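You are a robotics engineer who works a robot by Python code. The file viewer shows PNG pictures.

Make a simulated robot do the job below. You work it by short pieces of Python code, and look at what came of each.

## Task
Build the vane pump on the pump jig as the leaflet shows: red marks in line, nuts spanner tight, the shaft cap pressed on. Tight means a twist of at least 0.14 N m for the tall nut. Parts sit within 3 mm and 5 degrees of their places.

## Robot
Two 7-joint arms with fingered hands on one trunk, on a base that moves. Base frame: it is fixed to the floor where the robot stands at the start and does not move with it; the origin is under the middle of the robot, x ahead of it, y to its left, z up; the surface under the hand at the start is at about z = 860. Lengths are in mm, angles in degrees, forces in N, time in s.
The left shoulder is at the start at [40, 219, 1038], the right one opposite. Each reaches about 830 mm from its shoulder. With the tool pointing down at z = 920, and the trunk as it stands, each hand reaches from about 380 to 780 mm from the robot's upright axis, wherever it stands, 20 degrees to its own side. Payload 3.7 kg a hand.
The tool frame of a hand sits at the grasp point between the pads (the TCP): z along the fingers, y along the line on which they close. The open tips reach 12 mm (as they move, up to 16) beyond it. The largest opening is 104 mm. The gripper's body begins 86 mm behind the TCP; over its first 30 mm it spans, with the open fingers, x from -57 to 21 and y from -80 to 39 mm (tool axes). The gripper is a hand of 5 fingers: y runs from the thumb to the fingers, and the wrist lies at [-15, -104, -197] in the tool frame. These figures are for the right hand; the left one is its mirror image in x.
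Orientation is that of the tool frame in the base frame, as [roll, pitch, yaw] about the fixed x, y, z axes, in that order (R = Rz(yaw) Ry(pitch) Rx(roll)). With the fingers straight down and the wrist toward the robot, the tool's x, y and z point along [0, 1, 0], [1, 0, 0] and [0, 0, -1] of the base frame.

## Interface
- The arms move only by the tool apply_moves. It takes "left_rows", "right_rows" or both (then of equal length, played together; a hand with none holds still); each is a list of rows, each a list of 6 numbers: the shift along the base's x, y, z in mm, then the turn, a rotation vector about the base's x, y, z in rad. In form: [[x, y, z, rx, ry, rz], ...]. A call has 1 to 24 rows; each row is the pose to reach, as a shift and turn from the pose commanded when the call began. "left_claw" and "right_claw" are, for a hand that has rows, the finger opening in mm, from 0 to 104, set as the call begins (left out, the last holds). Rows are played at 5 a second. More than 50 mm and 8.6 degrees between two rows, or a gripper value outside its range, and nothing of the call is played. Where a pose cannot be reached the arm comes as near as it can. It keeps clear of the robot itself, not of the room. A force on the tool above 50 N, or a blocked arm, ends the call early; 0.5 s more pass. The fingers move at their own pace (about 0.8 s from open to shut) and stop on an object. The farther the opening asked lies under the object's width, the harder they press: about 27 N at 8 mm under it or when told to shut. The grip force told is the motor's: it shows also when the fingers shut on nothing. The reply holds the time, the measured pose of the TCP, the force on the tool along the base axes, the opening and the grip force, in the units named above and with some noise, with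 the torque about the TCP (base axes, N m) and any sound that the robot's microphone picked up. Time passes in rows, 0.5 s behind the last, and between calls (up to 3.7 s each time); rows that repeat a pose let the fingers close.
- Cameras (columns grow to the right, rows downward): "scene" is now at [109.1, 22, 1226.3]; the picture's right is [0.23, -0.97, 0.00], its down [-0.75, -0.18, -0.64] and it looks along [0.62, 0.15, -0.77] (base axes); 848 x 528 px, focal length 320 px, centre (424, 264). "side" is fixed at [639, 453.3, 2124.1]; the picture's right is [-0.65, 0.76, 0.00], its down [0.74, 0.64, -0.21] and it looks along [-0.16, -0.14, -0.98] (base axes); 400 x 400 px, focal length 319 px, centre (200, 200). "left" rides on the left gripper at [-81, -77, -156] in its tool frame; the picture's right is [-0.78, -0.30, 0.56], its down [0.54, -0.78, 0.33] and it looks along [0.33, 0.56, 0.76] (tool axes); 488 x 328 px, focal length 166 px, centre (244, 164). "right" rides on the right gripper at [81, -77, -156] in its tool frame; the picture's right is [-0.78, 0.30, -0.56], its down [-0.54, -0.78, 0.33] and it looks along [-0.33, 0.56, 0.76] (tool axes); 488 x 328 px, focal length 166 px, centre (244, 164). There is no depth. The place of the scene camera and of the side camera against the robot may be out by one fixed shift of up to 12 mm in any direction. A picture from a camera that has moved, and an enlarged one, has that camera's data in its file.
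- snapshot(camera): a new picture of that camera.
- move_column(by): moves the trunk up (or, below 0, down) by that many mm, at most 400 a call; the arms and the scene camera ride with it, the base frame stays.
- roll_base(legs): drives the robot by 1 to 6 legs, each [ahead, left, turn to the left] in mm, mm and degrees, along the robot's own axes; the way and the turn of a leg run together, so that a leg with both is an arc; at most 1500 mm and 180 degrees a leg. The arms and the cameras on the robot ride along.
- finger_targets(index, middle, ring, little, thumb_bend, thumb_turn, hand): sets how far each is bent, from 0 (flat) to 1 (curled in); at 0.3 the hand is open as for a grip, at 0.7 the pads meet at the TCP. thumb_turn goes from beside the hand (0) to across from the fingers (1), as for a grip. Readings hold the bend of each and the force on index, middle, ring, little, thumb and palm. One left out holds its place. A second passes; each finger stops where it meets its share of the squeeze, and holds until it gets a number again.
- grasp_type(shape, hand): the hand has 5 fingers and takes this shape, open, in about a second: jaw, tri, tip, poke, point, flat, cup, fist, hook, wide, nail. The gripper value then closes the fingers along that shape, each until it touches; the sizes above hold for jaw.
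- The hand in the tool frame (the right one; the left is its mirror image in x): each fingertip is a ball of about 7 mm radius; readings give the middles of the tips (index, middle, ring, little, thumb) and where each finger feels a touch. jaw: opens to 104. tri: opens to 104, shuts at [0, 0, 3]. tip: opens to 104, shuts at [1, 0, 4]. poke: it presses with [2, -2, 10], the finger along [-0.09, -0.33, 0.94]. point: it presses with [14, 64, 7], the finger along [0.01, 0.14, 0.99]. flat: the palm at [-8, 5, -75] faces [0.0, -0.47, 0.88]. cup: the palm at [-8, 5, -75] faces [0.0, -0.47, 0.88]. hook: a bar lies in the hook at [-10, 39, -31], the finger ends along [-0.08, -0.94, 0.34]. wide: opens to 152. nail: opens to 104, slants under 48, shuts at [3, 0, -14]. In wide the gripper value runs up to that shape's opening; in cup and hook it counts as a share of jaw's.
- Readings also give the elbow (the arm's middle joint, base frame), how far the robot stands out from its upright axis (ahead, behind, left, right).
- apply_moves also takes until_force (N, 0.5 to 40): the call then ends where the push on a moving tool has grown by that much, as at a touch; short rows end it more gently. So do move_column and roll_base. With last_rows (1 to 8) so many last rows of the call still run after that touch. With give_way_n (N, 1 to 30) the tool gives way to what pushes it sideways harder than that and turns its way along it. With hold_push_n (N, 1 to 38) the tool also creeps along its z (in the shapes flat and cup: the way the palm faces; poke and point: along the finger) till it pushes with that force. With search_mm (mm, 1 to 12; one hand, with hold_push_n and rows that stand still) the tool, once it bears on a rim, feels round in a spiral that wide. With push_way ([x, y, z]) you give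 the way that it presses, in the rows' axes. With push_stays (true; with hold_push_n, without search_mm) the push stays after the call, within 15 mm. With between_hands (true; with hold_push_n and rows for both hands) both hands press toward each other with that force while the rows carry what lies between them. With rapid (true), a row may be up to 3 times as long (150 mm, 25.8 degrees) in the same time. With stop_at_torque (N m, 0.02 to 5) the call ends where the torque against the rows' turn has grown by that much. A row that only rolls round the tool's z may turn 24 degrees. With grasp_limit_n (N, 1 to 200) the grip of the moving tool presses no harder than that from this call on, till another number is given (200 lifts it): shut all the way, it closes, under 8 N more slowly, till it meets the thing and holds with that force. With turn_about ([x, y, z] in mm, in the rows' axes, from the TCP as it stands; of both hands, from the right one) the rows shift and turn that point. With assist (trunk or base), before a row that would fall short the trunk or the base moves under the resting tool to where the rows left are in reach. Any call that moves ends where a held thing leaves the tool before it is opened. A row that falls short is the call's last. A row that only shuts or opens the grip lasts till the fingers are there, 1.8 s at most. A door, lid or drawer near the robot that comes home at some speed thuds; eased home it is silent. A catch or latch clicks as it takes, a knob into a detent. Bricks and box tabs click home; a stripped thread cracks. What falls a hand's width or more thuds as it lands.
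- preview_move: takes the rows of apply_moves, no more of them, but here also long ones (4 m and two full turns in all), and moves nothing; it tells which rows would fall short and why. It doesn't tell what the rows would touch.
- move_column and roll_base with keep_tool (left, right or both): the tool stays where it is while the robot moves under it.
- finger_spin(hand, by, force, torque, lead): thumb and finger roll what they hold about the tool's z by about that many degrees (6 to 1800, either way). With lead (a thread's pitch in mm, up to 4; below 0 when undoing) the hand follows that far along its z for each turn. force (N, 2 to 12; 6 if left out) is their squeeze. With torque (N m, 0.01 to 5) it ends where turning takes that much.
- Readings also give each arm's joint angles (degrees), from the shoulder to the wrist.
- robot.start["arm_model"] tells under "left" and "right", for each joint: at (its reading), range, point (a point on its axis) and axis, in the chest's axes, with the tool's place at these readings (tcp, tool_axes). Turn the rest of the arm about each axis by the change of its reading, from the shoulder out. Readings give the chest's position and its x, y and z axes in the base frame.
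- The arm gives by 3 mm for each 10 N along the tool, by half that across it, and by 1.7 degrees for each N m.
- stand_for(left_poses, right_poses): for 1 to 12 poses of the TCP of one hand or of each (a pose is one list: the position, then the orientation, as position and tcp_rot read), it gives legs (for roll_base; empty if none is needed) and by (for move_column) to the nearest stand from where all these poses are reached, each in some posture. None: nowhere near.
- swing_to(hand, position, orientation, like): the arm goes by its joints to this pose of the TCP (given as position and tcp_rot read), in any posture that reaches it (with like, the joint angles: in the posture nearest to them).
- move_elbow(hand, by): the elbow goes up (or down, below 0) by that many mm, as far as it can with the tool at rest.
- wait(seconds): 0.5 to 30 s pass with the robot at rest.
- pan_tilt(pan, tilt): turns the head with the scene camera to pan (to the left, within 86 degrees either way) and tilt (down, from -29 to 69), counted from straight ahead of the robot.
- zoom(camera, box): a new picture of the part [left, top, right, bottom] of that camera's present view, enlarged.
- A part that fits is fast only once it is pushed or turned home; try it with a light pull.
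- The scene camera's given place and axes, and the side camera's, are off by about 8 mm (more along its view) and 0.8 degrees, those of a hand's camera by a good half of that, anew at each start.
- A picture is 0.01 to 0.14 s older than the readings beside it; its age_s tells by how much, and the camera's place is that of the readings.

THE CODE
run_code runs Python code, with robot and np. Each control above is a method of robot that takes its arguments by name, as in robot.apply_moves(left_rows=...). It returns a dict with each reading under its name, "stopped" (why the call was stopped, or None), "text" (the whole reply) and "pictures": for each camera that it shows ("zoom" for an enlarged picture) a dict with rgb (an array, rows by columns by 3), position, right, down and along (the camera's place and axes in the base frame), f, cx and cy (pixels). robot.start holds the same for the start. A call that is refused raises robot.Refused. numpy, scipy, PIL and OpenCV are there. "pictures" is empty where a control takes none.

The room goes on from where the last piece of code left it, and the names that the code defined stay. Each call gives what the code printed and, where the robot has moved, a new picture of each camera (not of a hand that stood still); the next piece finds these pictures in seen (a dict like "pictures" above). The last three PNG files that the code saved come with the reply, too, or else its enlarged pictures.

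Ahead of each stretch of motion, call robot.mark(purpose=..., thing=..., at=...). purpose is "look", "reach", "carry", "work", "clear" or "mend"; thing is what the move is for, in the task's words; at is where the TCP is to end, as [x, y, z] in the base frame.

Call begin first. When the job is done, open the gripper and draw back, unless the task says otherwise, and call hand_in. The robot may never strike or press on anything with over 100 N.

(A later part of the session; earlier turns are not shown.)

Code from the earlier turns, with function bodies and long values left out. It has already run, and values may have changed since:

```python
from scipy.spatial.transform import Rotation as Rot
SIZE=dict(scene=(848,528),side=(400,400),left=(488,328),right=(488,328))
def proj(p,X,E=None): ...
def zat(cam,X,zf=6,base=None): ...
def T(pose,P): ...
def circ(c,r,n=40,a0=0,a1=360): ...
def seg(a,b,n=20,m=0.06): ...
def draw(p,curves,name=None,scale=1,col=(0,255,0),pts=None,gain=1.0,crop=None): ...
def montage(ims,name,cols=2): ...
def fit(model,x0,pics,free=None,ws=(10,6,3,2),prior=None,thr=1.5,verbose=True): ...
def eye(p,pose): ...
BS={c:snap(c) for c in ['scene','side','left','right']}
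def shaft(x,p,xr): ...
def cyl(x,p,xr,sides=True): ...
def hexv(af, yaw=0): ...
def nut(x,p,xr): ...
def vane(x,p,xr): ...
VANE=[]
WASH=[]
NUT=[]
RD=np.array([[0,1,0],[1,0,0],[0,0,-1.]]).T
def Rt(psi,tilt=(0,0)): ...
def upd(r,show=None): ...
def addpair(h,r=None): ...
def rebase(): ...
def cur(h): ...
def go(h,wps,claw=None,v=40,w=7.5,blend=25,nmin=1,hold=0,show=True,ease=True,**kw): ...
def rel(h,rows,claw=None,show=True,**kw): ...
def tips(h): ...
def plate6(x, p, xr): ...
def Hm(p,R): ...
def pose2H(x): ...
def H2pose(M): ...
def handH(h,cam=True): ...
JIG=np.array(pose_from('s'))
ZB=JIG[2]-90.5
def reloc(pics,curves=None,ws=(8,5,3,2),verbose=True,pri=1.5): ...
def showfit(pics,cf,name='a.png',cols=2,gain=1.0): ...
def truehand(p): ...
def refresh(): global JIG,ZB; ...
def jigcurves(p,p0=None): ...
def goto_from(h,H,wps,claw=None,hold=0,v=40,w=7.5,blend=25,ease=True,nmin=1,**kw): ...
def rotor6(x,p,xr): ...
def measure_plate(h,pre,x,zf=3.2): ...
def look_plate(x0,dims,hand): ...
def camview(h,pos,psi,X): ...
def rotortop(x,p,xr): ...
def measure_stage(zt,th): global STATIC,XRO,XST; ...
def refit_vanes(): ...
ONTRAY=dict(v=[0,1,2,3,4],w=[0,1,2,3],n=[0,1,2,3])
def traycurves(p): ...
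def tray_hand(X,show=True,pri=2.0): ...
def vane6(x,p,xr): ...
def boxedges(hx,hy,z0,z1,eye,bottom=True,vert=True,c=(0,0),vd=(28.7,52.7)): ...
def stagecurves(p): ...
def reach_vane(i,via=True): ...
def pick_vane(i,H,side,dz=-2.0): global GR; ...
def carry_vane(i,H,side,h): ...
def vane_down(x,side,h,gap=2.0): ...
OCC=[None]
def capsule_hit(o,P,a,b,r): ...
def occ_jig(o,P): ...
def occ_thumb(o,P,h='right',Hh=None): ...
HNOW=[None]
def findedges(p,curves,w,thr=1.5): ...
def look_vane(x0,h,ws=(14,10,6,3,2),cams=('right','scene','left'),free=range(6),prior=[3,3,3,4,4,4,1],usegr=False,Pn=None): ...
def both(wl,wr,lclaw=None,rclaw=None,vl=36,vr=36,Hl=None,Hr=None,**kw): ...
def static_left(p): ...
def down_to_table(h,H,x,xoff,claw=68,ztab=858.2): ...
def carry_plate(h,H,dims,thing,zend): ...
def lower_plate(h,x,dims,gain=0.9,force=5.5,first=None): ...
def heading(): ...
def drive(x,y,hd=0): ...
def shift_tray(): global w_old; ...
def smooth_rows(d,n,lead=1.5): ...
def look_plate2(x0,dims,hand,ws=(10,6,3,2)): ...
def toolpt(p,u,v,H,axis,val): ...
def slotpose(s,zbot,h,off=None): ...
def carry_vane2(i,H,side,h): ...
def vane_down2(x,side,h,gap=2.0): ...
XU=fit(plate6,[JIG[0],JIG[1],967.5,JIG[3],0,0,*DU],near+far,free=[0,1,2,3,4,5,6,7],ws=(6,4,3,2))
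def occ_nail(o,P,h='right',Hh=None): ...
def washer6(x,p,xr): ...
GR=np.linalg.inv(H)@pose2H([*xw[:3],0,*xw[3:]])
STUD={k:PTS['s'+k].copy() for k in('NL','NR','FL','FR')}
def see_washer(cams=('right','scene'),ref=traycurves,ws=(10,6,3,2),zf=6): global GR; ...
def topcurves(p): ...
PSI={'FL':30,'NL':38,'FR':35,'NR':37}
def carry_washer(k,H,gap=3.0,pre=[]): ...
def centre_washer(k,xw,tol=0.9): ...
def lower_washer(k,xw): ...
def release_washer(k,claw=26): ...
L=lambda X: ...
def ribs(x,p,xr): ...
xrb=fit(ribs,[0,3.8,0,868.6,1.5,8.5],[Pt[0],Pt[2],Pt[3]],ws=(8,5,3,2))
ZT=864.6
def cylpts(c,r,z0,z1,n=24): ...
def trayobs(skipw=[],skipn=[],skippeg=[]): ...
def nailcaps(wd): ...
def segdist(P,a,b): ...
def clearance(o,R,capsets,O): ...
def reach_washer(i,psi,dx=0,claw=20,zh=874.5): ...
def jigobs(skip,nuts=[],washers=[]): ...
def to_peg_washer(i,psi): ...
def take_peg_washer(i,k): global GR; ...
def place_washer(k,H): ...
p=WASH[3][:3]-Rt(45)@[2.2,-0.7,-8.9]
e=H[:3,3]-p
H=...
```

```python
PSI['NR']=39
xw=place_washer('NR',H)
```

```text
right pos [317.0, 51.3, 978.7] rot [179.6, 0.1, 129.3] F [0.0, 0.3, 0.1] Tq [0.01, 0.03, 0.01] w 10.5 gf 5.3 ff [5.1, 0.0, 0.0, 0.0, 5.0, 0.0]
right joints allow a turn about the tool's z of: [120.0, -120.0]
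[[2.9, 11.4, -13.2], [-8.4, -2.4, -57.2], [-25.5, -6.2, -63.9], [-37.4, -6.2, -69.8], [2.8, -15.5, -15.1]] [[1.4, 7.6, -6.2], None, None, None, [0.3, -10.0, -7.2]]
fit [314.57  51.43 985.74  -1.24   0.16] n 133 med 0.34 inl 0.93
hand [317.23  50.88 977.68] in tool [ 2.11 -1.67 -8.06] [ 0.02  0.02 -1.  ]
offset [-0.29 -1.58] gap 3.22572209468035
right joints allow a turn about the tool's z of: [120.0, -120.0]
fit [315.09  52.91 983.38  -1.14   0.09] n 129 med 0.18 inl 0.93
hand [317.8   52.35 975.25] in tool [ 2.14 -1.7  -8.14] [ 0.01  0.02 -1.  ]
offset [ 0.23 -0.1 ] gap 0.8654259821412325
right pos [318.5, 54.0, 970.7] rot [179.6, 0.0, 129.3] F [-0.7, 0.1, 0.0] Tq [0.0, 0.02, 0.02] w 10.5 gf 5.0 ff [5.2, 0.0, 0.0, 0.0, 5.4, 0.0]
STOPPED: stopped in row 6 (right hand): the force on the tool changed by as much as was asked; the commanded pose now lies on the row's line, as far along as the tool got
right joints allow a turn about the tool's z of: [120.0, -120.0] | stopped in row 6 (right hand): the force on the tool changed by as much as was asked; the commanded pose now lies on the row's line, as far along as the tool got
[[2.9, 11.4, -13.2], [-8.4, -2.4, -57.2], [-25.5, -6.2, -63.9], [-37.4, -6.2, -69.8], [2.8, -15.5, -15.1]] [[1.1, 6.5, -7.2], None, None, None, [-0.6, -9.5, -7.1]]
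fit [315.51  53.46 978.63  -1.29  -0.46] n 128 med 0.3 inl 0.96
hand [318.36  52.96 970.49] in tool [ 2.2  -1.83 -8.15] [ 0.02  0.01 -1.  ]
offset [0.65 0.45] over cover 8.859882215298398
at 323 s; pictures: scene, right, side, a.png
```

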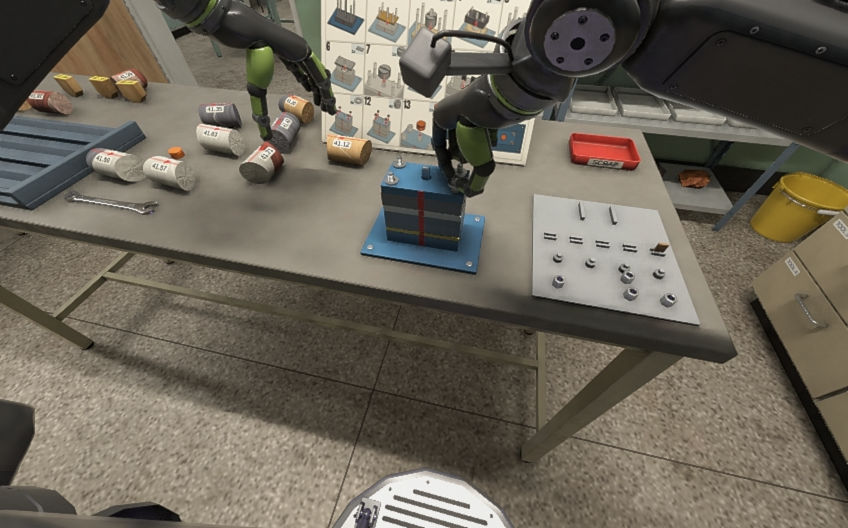

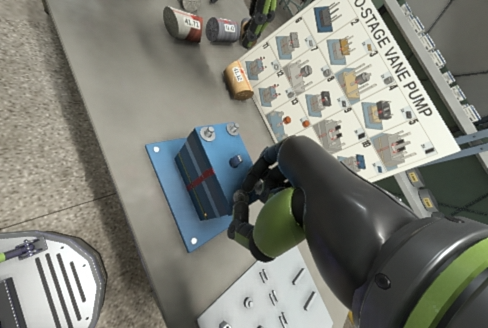

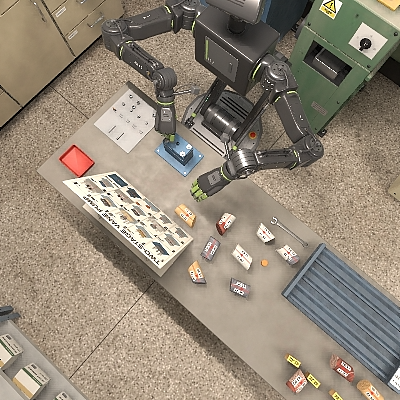

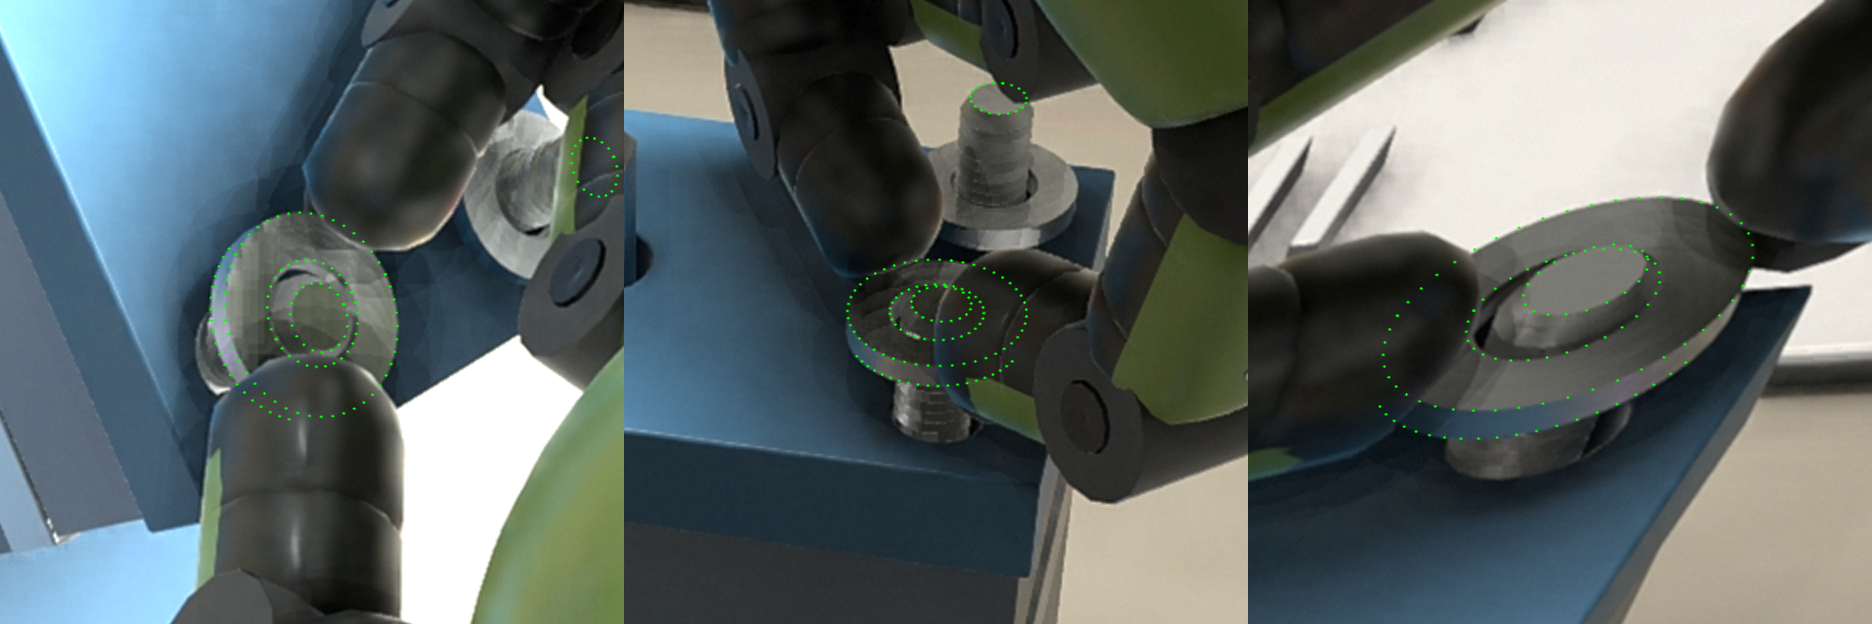

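```python
r=rel('right',[[-0.6,-0.4,-z] for z in(0.3,2,4.5,6.5,7.5,8.5,9.3)],until_force=1.8);print(r.get('right_touch'))
xw,H,P=see_washer(('right','scene','left'),topcurves,ws=(6,3,2));print('offset',xw[:2]-STUD['NR'][:2],'over cover',xw[2]-2.4-XU[2])
if xw[2]-2.4-XU[2]<7: release_washer('NR',claw=22)
```

```text
right pos [317.6, 51.9, 964.9] rot [179.7, 0.1, 129.3] F [-0.2, 1.5, 0.2] Tq [-0.03, 0.0, 0.0] w 10.8 gf 5.1 ff [4.7, 0.0, 0.0, 0.1, 4.4, 0.0]
STOPPED: stopped in row 6 (right hand): the force on the tool changed by as much as was asked; the commanded pose now lies on the row's line, as far along as the tool got
right joints allow a turn about the tool's z of: [130.0, -120.0] | stopped in row 6 (right hand): the force on the tool changed by as much as was asked; the commanded pose now lies on the row's line, as far along as the tool got
[[-0.7, 5.7, -7.4], None, None, None, [-0.5, -9.8, -6.8]]
fit [314.58  52.46 971.33   1.06  -4.97] n 100 med 0.23 inl 0.9
hand [317.86  52.58 963.27] in tool [ 1.97 -2.58 -8.08] [ 0.04 -0.07 -1.  ]
offset [-0.28 -0.55] over cover 1.562734976511706
right pos [318.3, 53.8, 990.0] rot [179.6, 0.1, 129.3] F [0.7, 0.4, 0.6] Tq [-0.01, 0.0, 0.0] w 23.0 gf 0.0 ff [0.0, 0.0, 0.0, 0.1, 0.1, 0.1]
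right joints allow a turn about the tool's z of: [120.0, -120.0]
[[2.6, 18.8, -14.0], [-8.6, -3.8, -46.0], [-25.1, -6.7, -55.8], [-36.4, -8.7, -62.0], [2.6, -20.0, -15.9]]
fit [314.73  52.55 970.07  -0.2   -0.2 ] n 137 med 0.14 inl 0.95
rests [-0.13 -0.46  0.3 ] [-0.2 -0.2]
at 327 s; pictures: scene, right, side, a.png
```

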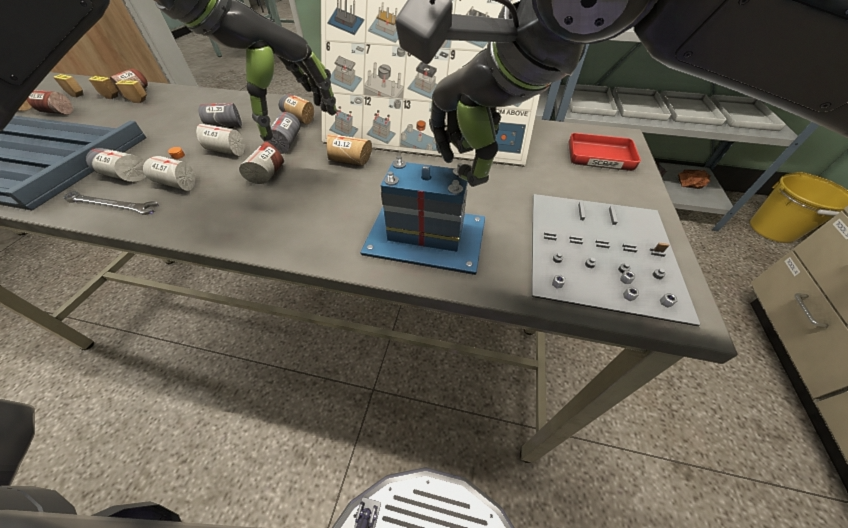

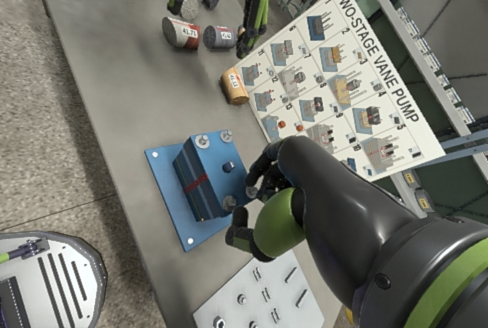

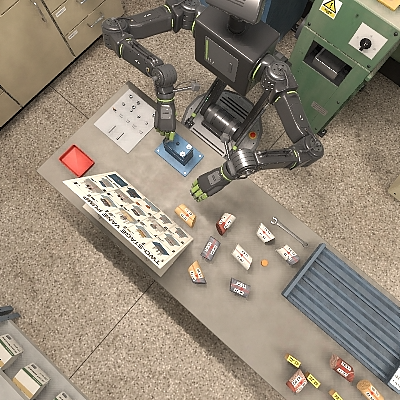

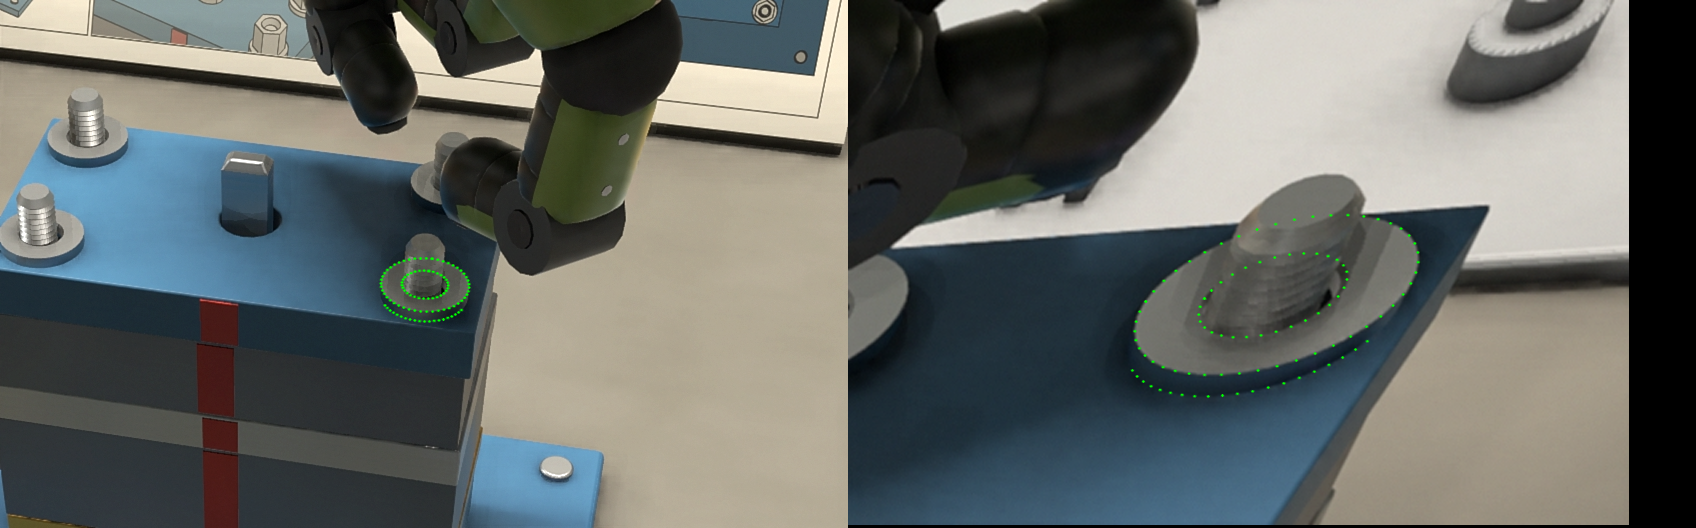

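```python
WTOP=970.07
def reach_nut(i,psi,claw=22):
    n=NUT[i];R=Rt(psi);p=np.r_[n[:2],878.3]-R@[0.6,-0.3,0]
    robot.mark(purpose='reach',thing='tall nut',at=[float(a) for a in p])
    o=cur('right')[0];q=np.r_[p[:2],896]
    r=go('right',[((o[0]-8,min(o[1]-40,-10),max(o[2],1002)+2),None),((q[0]+2,q[1]+10,q[2]+40),R),(q,R)],v=34,claw=claw,hold=1);print(r['right_fingertips'],r['right_shape']);addpair('right')
    H,a=tray_hand(n[:3],False);print('err',H[:3,3]-q)
    return H,p,R
robot.mark(purpose='reach',thing='tall nut',at=[279.4,-98.7,878.3])
r=go('right',[((316,20,1012),Rt(34))],v=30)
r=upd(robot.grasp_type(shape='tip',hand='right'))
rebase();Pt=[zat('right',[300,-160,870],4,BS['right']),zat('scene',[290,-165,870],5,BS['scene'])]
reloc(Pt,traycurves)
for i in range(4):
    x=fit(nut,NUT[i],Pt,free=[0,1,3],ws=(6,4,2));print(x[:4]-NUT[i][:4])
showfit(Pt,traycurves)
```

```text
right pos [316.1, 19.2, 1011.7] rot [-179.9, -0.1, 123.7] F [-0.2, -0.3, -0.2] Tq [-0.01, 0.0, 0.01] w 23.0 gf 0.1 ff [0.1, 0.0, 0.0, 0.1, 0.0, 0.0]
right joints allow a turn about the tool's z of: [120.0, -120.0]
reloc right [-1.07 -0.18  0.05  0.03 -0.    0.02] n 188 med 0.17 inl 0.86
reloc scene [ 0.02  0.1  -0.05 -0.02 -0.01 -0.02] n 447 med 0.15 inl 0.93
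fit [279.37 -98.69 876.51  22.42  12.93  12.05   4.36] n 166 med 0.15 inl 0.9
[ 0.01 -0.02  0.   -0.62]
fit [ 306.97 -188.58  876.62   16.82   12.93   12.05    4.36] n 148 med 0.16 inl 0.97
[-0.04  0.01  0.    0.26]
fit [ 279.29 -188.09  876.63  -29.36   12.93   12.05    4.36] n 96 med 0.18 inl 0.97
[-0.02  0.01  0.    0.93]
fit [ 279.46 -232.14  876.57   30.3    12.93   12.05    4.36] n 89 med 0.13 inl 0.99
[ 0.01  0.02  0.   -0.09]
at 329 s; pictures: scene, right, side, a.png
```

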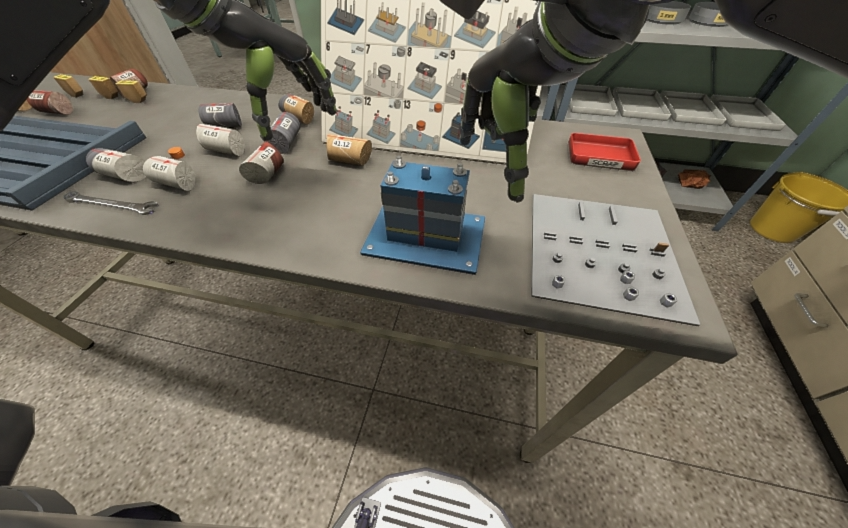

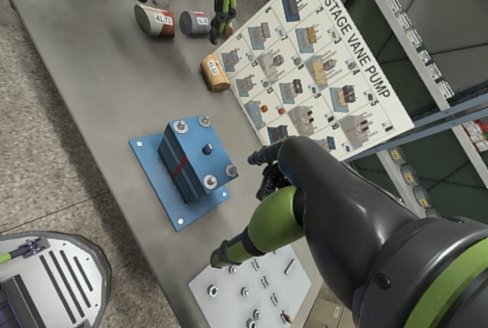

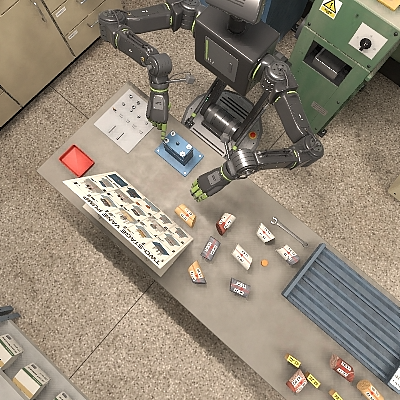

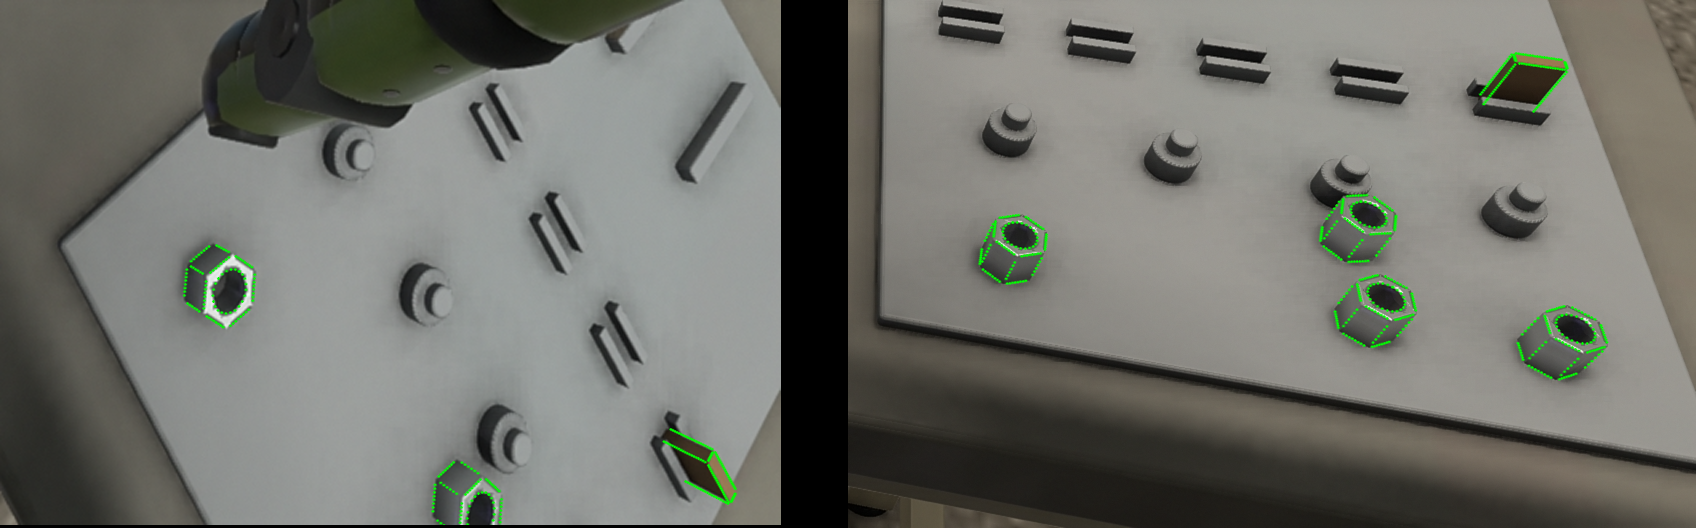

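```python
PEGS=[]
for y in(-99.98,-144.05,-188.13,-232.4):
    def pegm(x,p,xr): return cyl([x[0],x[1],x[2],x[3],x[2]-ZT],p,[*xr[:3]])+[circ((x[0],x[1],x[4]),x[5],24)]
    PEGS.append(fit(pegm,[324.3,y,872,6.45,877.3,3.3],Pt,ws=(5,3,2),prior=[1,1,.5,.3,.5,.3]))
def traycurves(p):
    cs=sum([vane(VANE[i],p,VANE[i]) for i in ONTRAY['v']]+[nut(NUT[i],p,NUT[i]) for i in ONTRAY['n']]+[pegm(x,p,x) for x in PEGS],[])
    return cs+ribs(xrb,p,xrb)
def reach_nut(i,psi,claw=22,via=True):
    n=NUT[i];R=Rt(psi);p=np.r_[n[:2],878.2]-R@[0.6,-0.3,0]
    robot.mark(purpose='reach',thing='tall nut',at=[float(a) for a in p])
    o=cur('right')[0];q=np.r_[p[:2],896]
    wps=[((o[0]-8,-15,max(o[2],1002)+2),None)] if via else [(o+[-6,-45,-6],None)]
    r=go('right',wps+[((q[0]+2,q[1]+10,q[2]+40),R),(q,R)],v=34,claw=claw,hold=1);print(r['right_fingertips'],r['right_shape']);addpair('right')
    H,a=tray_hand(n[:3],False);print('err',H[:3,3]-q)
    e=p-H[:3,3];D=-e[2]
    r=rel('right',[[e[0],e[1],-z] for z in(3,8,13,D-2.5,D-1.2,D,D+0.7)],until_force=1.8);print(r.get('right_touch'))
    H,a=tray_hand(n[:3],False);print('err',H[:3,3]-p)
    s=zat('scene',n[:3],6,BS['scene'])
    montage([draw(s,[],scale=2,gain=1.7,crop=(224,100,624,428)),draw(a,traycurves(a),scale=2,gain=1.7)],'a.png')
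    return H,p,R
H,p,R=reach_nut(0,19,via=False)
```

```text
Traceback (most recent call last):
  File "code161", line 4, in <module>
    PEGS.append(fit(pegm,[324.3,y,872,6.45,877.3,3.3],Pt,ws=(5,3,2),prior=[1,1,.5,.3,.5,.3]))
                ~~~^^^^^^^^^^^^^^^^^^^^^^^^^^^^^^^^^^^^^^^^^^^^^^^^^^^^^^^^^^^^^^^^^^^^^^^^^
  File "code10", line 74, in fit
    D=[findedges(p,model(x,p,xr),w,thr) for p in pics]
                   ~~~~~^^^^^^^^
  File "code161", line 3, in pegm
    def pegm(x,p,xr): return cyl([x[0],x[1],x[2],x[3],x[2]-ZT],p,[*xr[:3]])+[circ((x[0],x[1],x[4]),x[5],24)]
                             ~~~^^^^^^^^^^^^^^^^^^^^^^^^^^^^^^^^^^^^^^^^^^^
  File "code15", line 5, in cyl
    if sides and np.hypot(*e[:2])>60: cs+=cylsides((0,0),xr[3]*0+r,-h,0,e,8)
                                                         ~~^^^
IndexError: list index out of range
at 329 s; pictures: none, as the robot has not moved
```

```python
PEGS=[]
def pegm(x,p,xr): return cyl([x[0],x[1],x[2],x[3],x[2]-ZT],p,[*xr[:4],7])+[circ((x[0],x[1],x[4]),x[5],24)]
for y in(-99.98,-144.05,-188.13,-232.4):
    PEGS.append(fit(pegm,[324.3,y,872,6.45,877.3,3.3],Pt,ws=(5,3,2),prior=[1,1,.5,.3,.5,.3]))
def traycurves(p):
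    cs=sum([vane(VANE[i],p,VANE[i]) for i in ONTRAY['v']]+[nut(NUT[i],p,NUT[i]) for i in ONTRAY['n']]+[pegm(x,p,x) for x in PEGS],[])
    return cs+ribs(xrb,p,xrb)
def reach_nut(i,psi,claw=22,via=True):
    n=NUT[i];R=Rt(psi);p=np.r_[n[:2],878.2]-R@[0.6,-0.3,0]
    robot.mark(purpose='reach',thing='tall nut',at=[float(a) for a in p])
    o=cur('right')[0];q=np.r_[p[:2],896]
    wps=[((o[0]-8,-15,max(o[2],1002)+2),None)] if via else [(o+[-6,-45,-6],None)]
    r=go('right',wps+[((q[0]+2,q[1]+10,q[2]+40),R),(q,R)],v=34,claw=claw,hold=1);print(r['right_fingertips'],r['right_shape']);addpair('right')
    H,a=tray_hand(n[:3],False);print('err',H[:3,3]-q)
    e=p-H[:3,3];D=-e[2]
    r=rel('right',[[e[0],e[1],-z] for z in(3,8,13,D-2.5,D-1.2,D,D+0.7)],until_force=1.8);print(r.get('right_touch'))
    H,a=tray_hand(n[:3],False);print('err',H[:3,3]-p)
    s=zat('scene',n[:3],6,BS['scene'])
    montage([draw(s,[],scale=2,gain=1.7,crop=(224,100,624,428)),draw(a,traycurves(a),scale=2,gain=1.7)],'a.png')
    return H,p,R
H,p,R=reach_nut(0,19,via=False)
```

```text
fit [ 324.51 -100.2   871.47    6.46  876.04    3.14] n 185 med 0.32 inl 0.89
fit [ 324.6  -144.24  871.53    6.46  876.15    3.18] n 177 med 0.26 inl 0.94
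fit [ 324.69 -188.33  871.57    6.49  876.16    3.21] n 179 med 0.35 inl 0.92
fit [ 324.93 -232.38  871.47    6.48  876.53    3.66] n 91 med 0.13 inl 0.96
right pos [278.9, -101.1, 895.0] rot [-179.9, 0.0, 109.4] F [0.3, -0.2, -0.4] Tq [-0.02, -0.02, 0.0] w 22.0 gf 0.1 ff [0.0, 0.0, 0.1, 0.0, 0.0, 0.0]
right joints allow a turn about the tool's z of: [140.0, -220.0]
[[1.6, 17.1, 4.9], [-9.0, -4.7, -48.4], [-25.1, -6.7, -55.8], [-36.4, -8.7, -62.0], [-0.4, -18.8, 3.1]] tip
reloc right [-1.32 -0.03  0.7   0.13 -0.    0.02] n 422 med 0.37 inl 0.9
hand [ 278.33 -100.91  894.84] 19.38 [ 0.03 -0.02] read [278.9, -101.1, 895.0]
err [-1.51 -1.77 -1.16]
right pos [280.2, -98.4, 878.1] rot [-179.9, 0.0, 109.4] F [0.6, 1.1, -0.1] Tq [0.0, 0.01, -0.02] w 19.7 gf 0.1 ff [0.0, 0.0, 0.0, 0.0, 0.1, 0.1]
right joints allow a turn about the tool's z of: [110.0, -220.0]
None
reloc right [-1.03  0.03 -0.18  0.02  0.37 -0.11] n 404 med 0.33 inl 0.92
hand [279.32 -98.14 877.48] 19.33 [-0.28 -0.23] read [280.2, -98.4, 878.1]
err [-0.52  1.   -0.72]
at 333 s; pictures: scene, right, side, a.png
```

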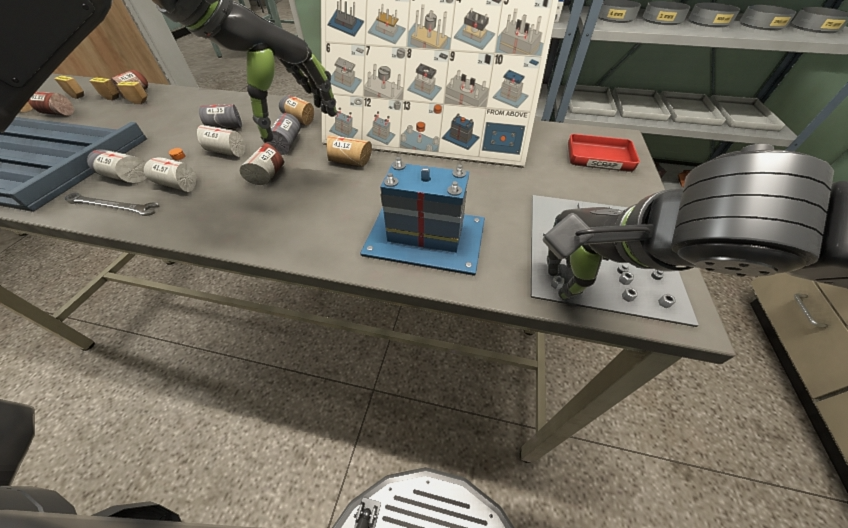

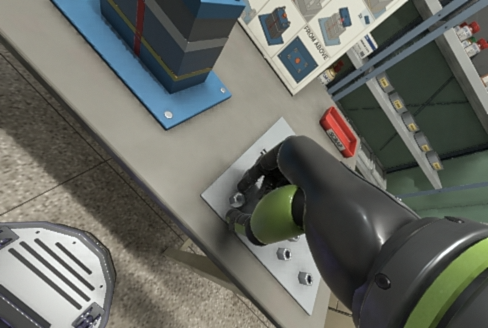

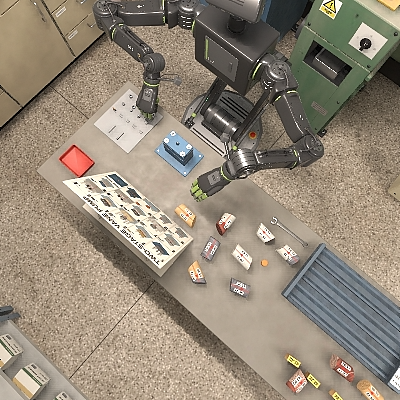

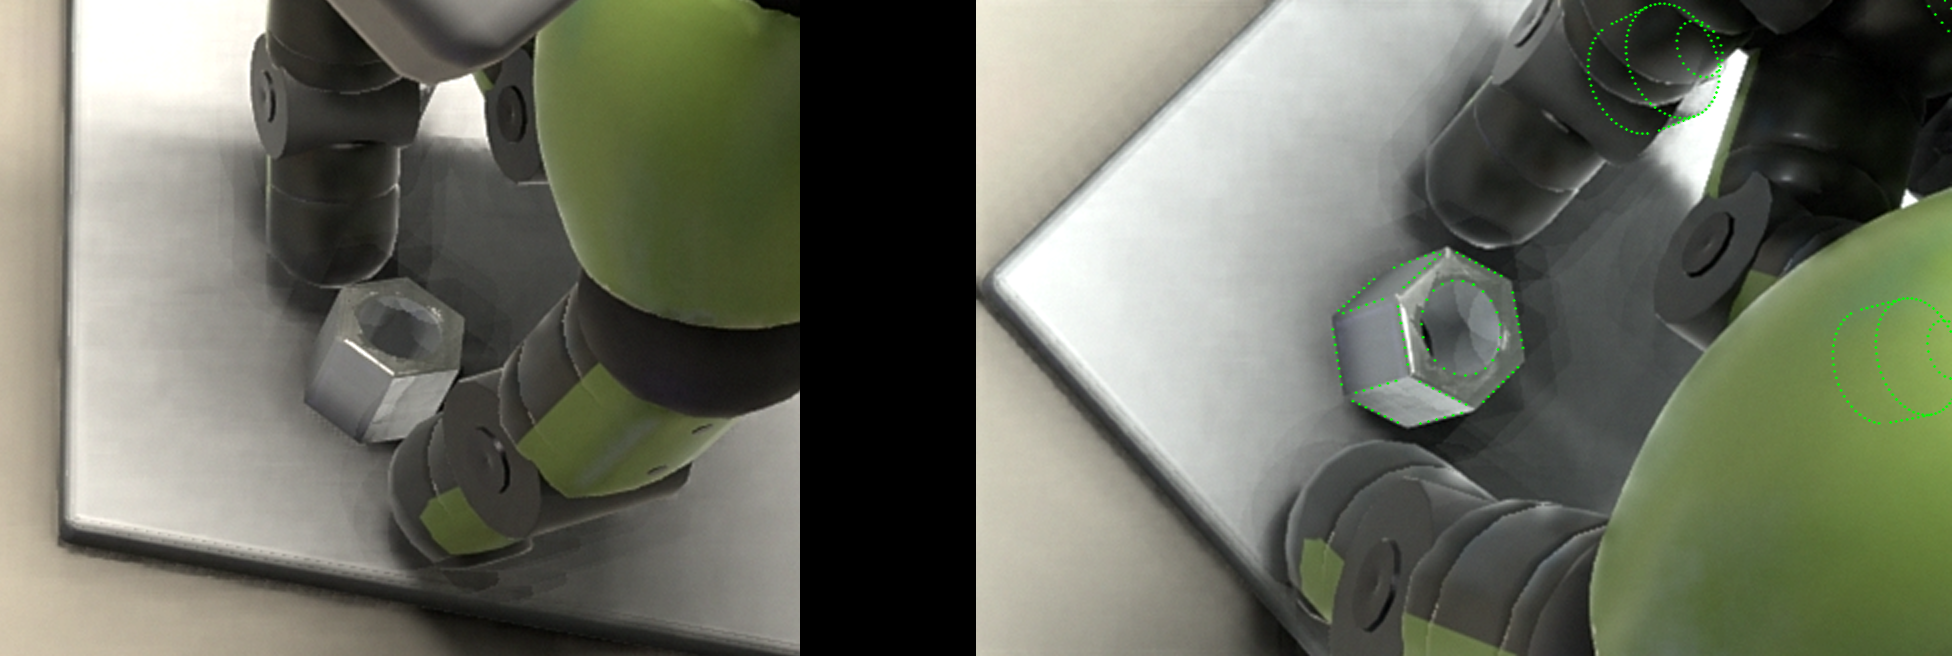

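```python
def nut6(x,p,xr):
    e=eye(p,xr[:6]);af,h,ri=12.93,12.05,4.36;V=hexv(af);cs=[circ((0,0,0),ri,24)]
    n=[np.array([np.cos(np.radians(60+60*i)),np.sin(np.radians(60+60*i))]) for i in range(6)]
    vis=[np.dot(n[i],e[:2]-n[i]*6.5)>0.1*np.hypot(*e[:2]) for i in range(6)]
    for i in range(6):
        a,b=V[i],V[(i+1)%6];cs.append(seg((*a,0),(*b,0),8,.15))
        if vis[i]: cs.append(seg((*a,-h),(*b,-h),8,.15))
        if vis[i] or vis[i-1]: cs.append(seg((*a,-h),(*a,0),6,.2))
    return [T(x[:6],c) for c in cs]
def topcurves(p):
    cs=jigcurves(p)+plate6(XU,p,XU)[:-5]+[circ(XU[:3],6.6,32)]+shaft([JIG[0],JIG[1],ZB,JIG[3],3,5,92.3,1.26,1.5],p,[JIG[0],JIG[1],ZB,JIG[3]])[-4:]
    return cs
def see_nut(cams=('right','scene'),ref=None,ws=(10,6,3,2),x0=None,prior=[2,2,2,8,5,5],free=range(6),zf=6):
    global GR
    ref=ref or traycurves
    rebase();H=handH('right');c=(H@GR)[:3,3]-[0,0,6] if x0 is None else np.array(x0[:3])-[0,0,6]
    P=[zat(k,c,zf,BS[k]) for k in cams]
    if ref is traycurves: far=[zat('right',[320,-150,870],2.5,BS['right']),zat('scene',[320,-150,870],4,BS['scene'])]
    else: far=[zat(k,[JIG[0],JIG[1],945],z,BS[k]) for k,z in(('right',2.5),('scene',4.5),('left',2.5)) if k in cams]
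    reloc(P+far,ref,verbose=False);H=truehand(P[0]);HNOW[0]=H
    if x0 is None: x0=H2pose(H@GR)
    OCC[0]=occ_thumb
    try: x=fit(nut6,x0,P,ws=ws,prior=prior,free=free)
    finally: OCC[0]=None
    GR=np.linalg.inv(H)@pose2H(x);print('hand',H[:3,3],'in tool',GR[:3,3],GR[:3,2])
    ims=[]
    for p in P:
        u=proj(p,x[:3]-[0,0,6]);W,Hh=SIZE[p['cam']];w_=156
        l=int(np.clip(u[0]-w_,0,W-2*w_));t=int(np.clip(u[1]-w_,0,Hh-2*w_))
        ims.append(draw(p,nut6(x,p,x)+[circ(s,3,20) for s in STUD.values()],scale=2,gain=1.4,crop=(l,t,l+2*w_,t+2*w_)))
    montage(ims,'a.png',3)
    return x,H,P
def take_nut(i,H,p,k):
    global GR
    e=p-H[:3,3];e=np.where(np.abs(e)>0.6,e*0.8,0);e[2]=min(0,876.9-H[2,3])
    r=rel('right',[e]*4,claw=0,grasp_limit_n=8);print(r['right_fingertips'],r.get('right_touch'))
    ONTRAY['n'].remove(i)
    H2=H.copy();H2[:3,3]+=e;GR=np.linalg.inv(H2)@pose2H([*NUT[i][:4],0,0])
    if 6<r['right_width']<15:
        robot.mark(purpose='carry',thing='tall nut',at=[float(STUD[k][0]),float(STUD[k][1]),991.0])
        r=rel('right',[[0,0,z] for z in(3,10,20,30)]);print(r['right_fingertips'],r.get('right_touch'))
    return see_nut(ws=(14,10,6,3,2))
xn,H,P=take_nut(0,H,p,'FL')
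```

```text
right pos [279.1, -99.3, 878.6] rot [-179.9, 0.0, 109.4] F [0.6, 0.0, -0.6] Tq [0.01, -0.02, 0.0] w 8.9 gf 7.9 ff [7.2, 0.0, 0.0, 0.1, 7.1, 0.1]
right joints allow a turn about the tool's z of: [140.0, -220.0]
[[2.5, 10.8, 4.3], [-9.1, -4.1, -51.8], [-25.3, -6.5, -60.3], [-36.0, -8.3, -66.0], [0.4, -12.2, 2.9]] [[0.3, 5.5, 3.5], None, None, None, [1.2, -7.1, 2.8]]
right pos [279.8, -99.3, 908.0] rot [-179.9, 0.0, 109.4] F [0.2, 0.5, -0.1] Tq [0.0, -0.01, -0.02] w 9.5 gf 7.8 ff [7.5, 0.0, 0.0, 0.1, 7.5, 0.1]
right joints allow a turn about the tool's z of: [140.0, -220.0]
[[2.5, 10.8, 4.3], [-9.1, -1.8, -58.5], [-24.4, -4.5, -64.8], [-37.4, -6.0, -71.3], [1.1, -12.6, 2.4]] [[1.1, 6.0, 4.3], None, None, None, [1.2, -7.0, 3.4]]
fit [280.99 -98.9  907.02  18.58  -1.27   6.5 ] n 82 med 0.38 inl 0.89
hand [280.65 -99.47 908.42] in tool [0.42 0.51 1.4 ] [-0.01  0.11 -0.99]
at 336 s; pictures: scene, right, side, a.png
```

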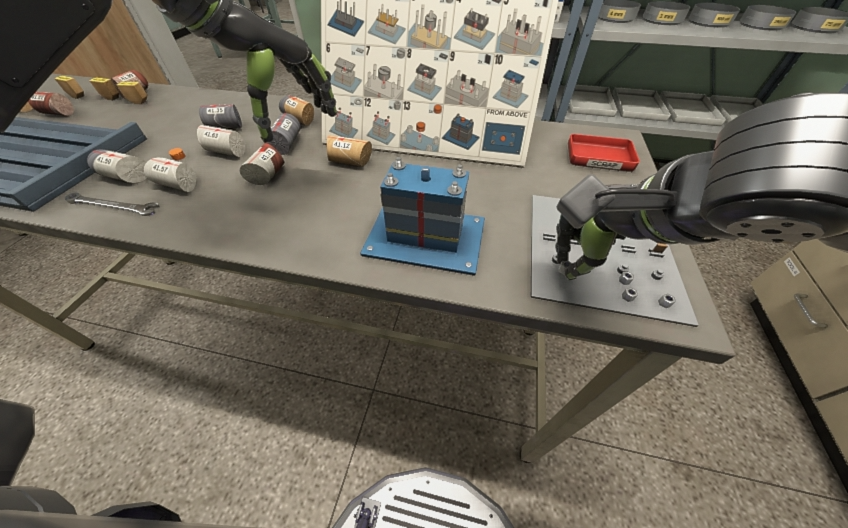

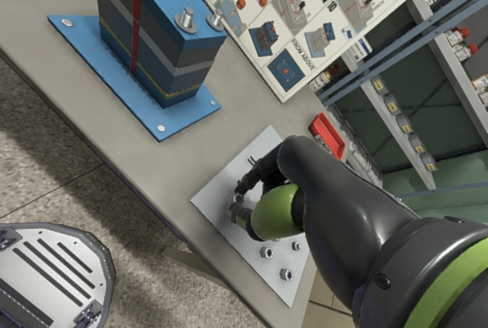

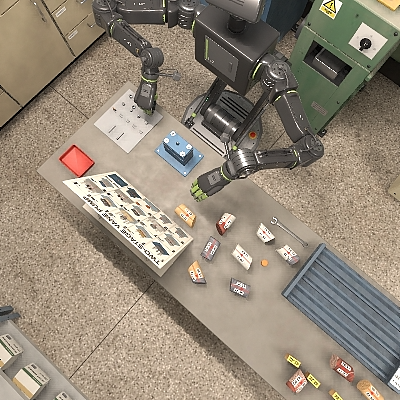

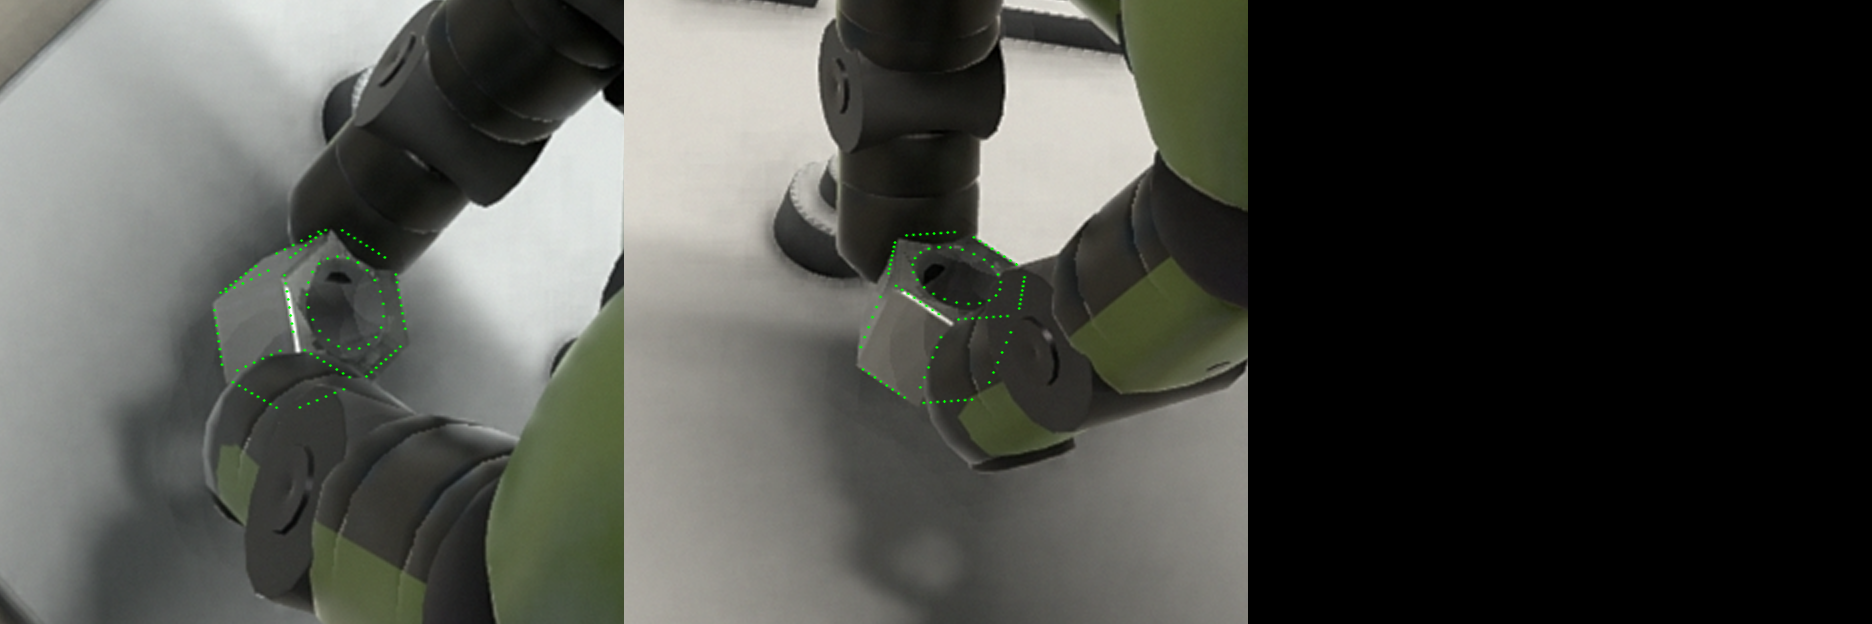

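```python
def carry_nut(k,H,psi=25,gap=4.0,tiltgain=0.6):
    s=STUD[k];z=GR[:3,2]*tiltgain+np.array([0,0,-1])*(1-tiltgain);z/=np.linalg.norm(z)
    R0=Rt(psi);zw=R0@z;ax=np.cross(zw,[0,0,1]);R=Rot.from_rotvec(ax).as_matrix()@R0
    b=GR[:3,3]-GR[:3,2]*12.05;p=np.r_[s[:2],s[2]+gap]-R@b;o=H[:3,3]
    robot.mark(purpose='carry',thing='tall nut',at=[float(p[0]),float(p[1]),float(p[2]-gap-2)])
    wps=[((o[0]+10,min(o[1]+60,-70),965),None),((p[0]-8,-10,1008),R),((p[0],p[1]-12,1008),R),(p,R)]
    r=goto_from('right',H,wps,v=28,hold=1);print(r['right_fingertips'],r.get('right_touch'));addpair('right')
    return nut_at(k)
def nut_at(k,**kw):
    x,H,P=see_nut(('right','scene','left'),topcurves,**kw);s=STUD[k]
    b=T(x[:6],[[0,0,-12.05]])[0];print('bottom offset',b[:2]-s[:2],'over stud top',round(b[2]-s[2],2),'over washer',round(b[2]-WTOP,2),'yaw',round(x[3],1),'tilt',x[4:6])
    return x,H,P
xn,H,P=carry_nut('FL',H)
```

```text
right pos [351.8, 135.3, 996.8] rot [176.1, 0.8, 114.6] F [-0.4, 0.3, 0.5] Tq [0.0, -0.01, 0.03] w 9.6 gf 8.0 ff [7.4, 0.0, 0.0, 0.0, 7.4, 0.1]
right joints allow a turn about the tool's z of: [70.0, -100.0]
[[2.5, 10.8, 4.3], [-9.1, -1.8, -58.5], [-24.4, -4.5, -64.8], [-37.4, -6.0, -71.3], [1.1, -12.6, 2.4]] [[0.7, 7.0, 3.8], None, None, None, [0.9, -6.3, 2.9]]
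fit [352.76 133.69 994.09  27.76   1.45  -0.74] n 87 med 0.15 inl 0.97
hand [352.37 133.74 996.21] in tool [-0.19  0.18  2.14] [-0.02  0.05 -1.  ]
bottom offset [ 0.21 -1.16] over stud top 1.94 over washer 11.97 yaw 27.8 tilt [ 1.45 -0.74]
at 339 s; pictures: scene, right, side, a.png
```

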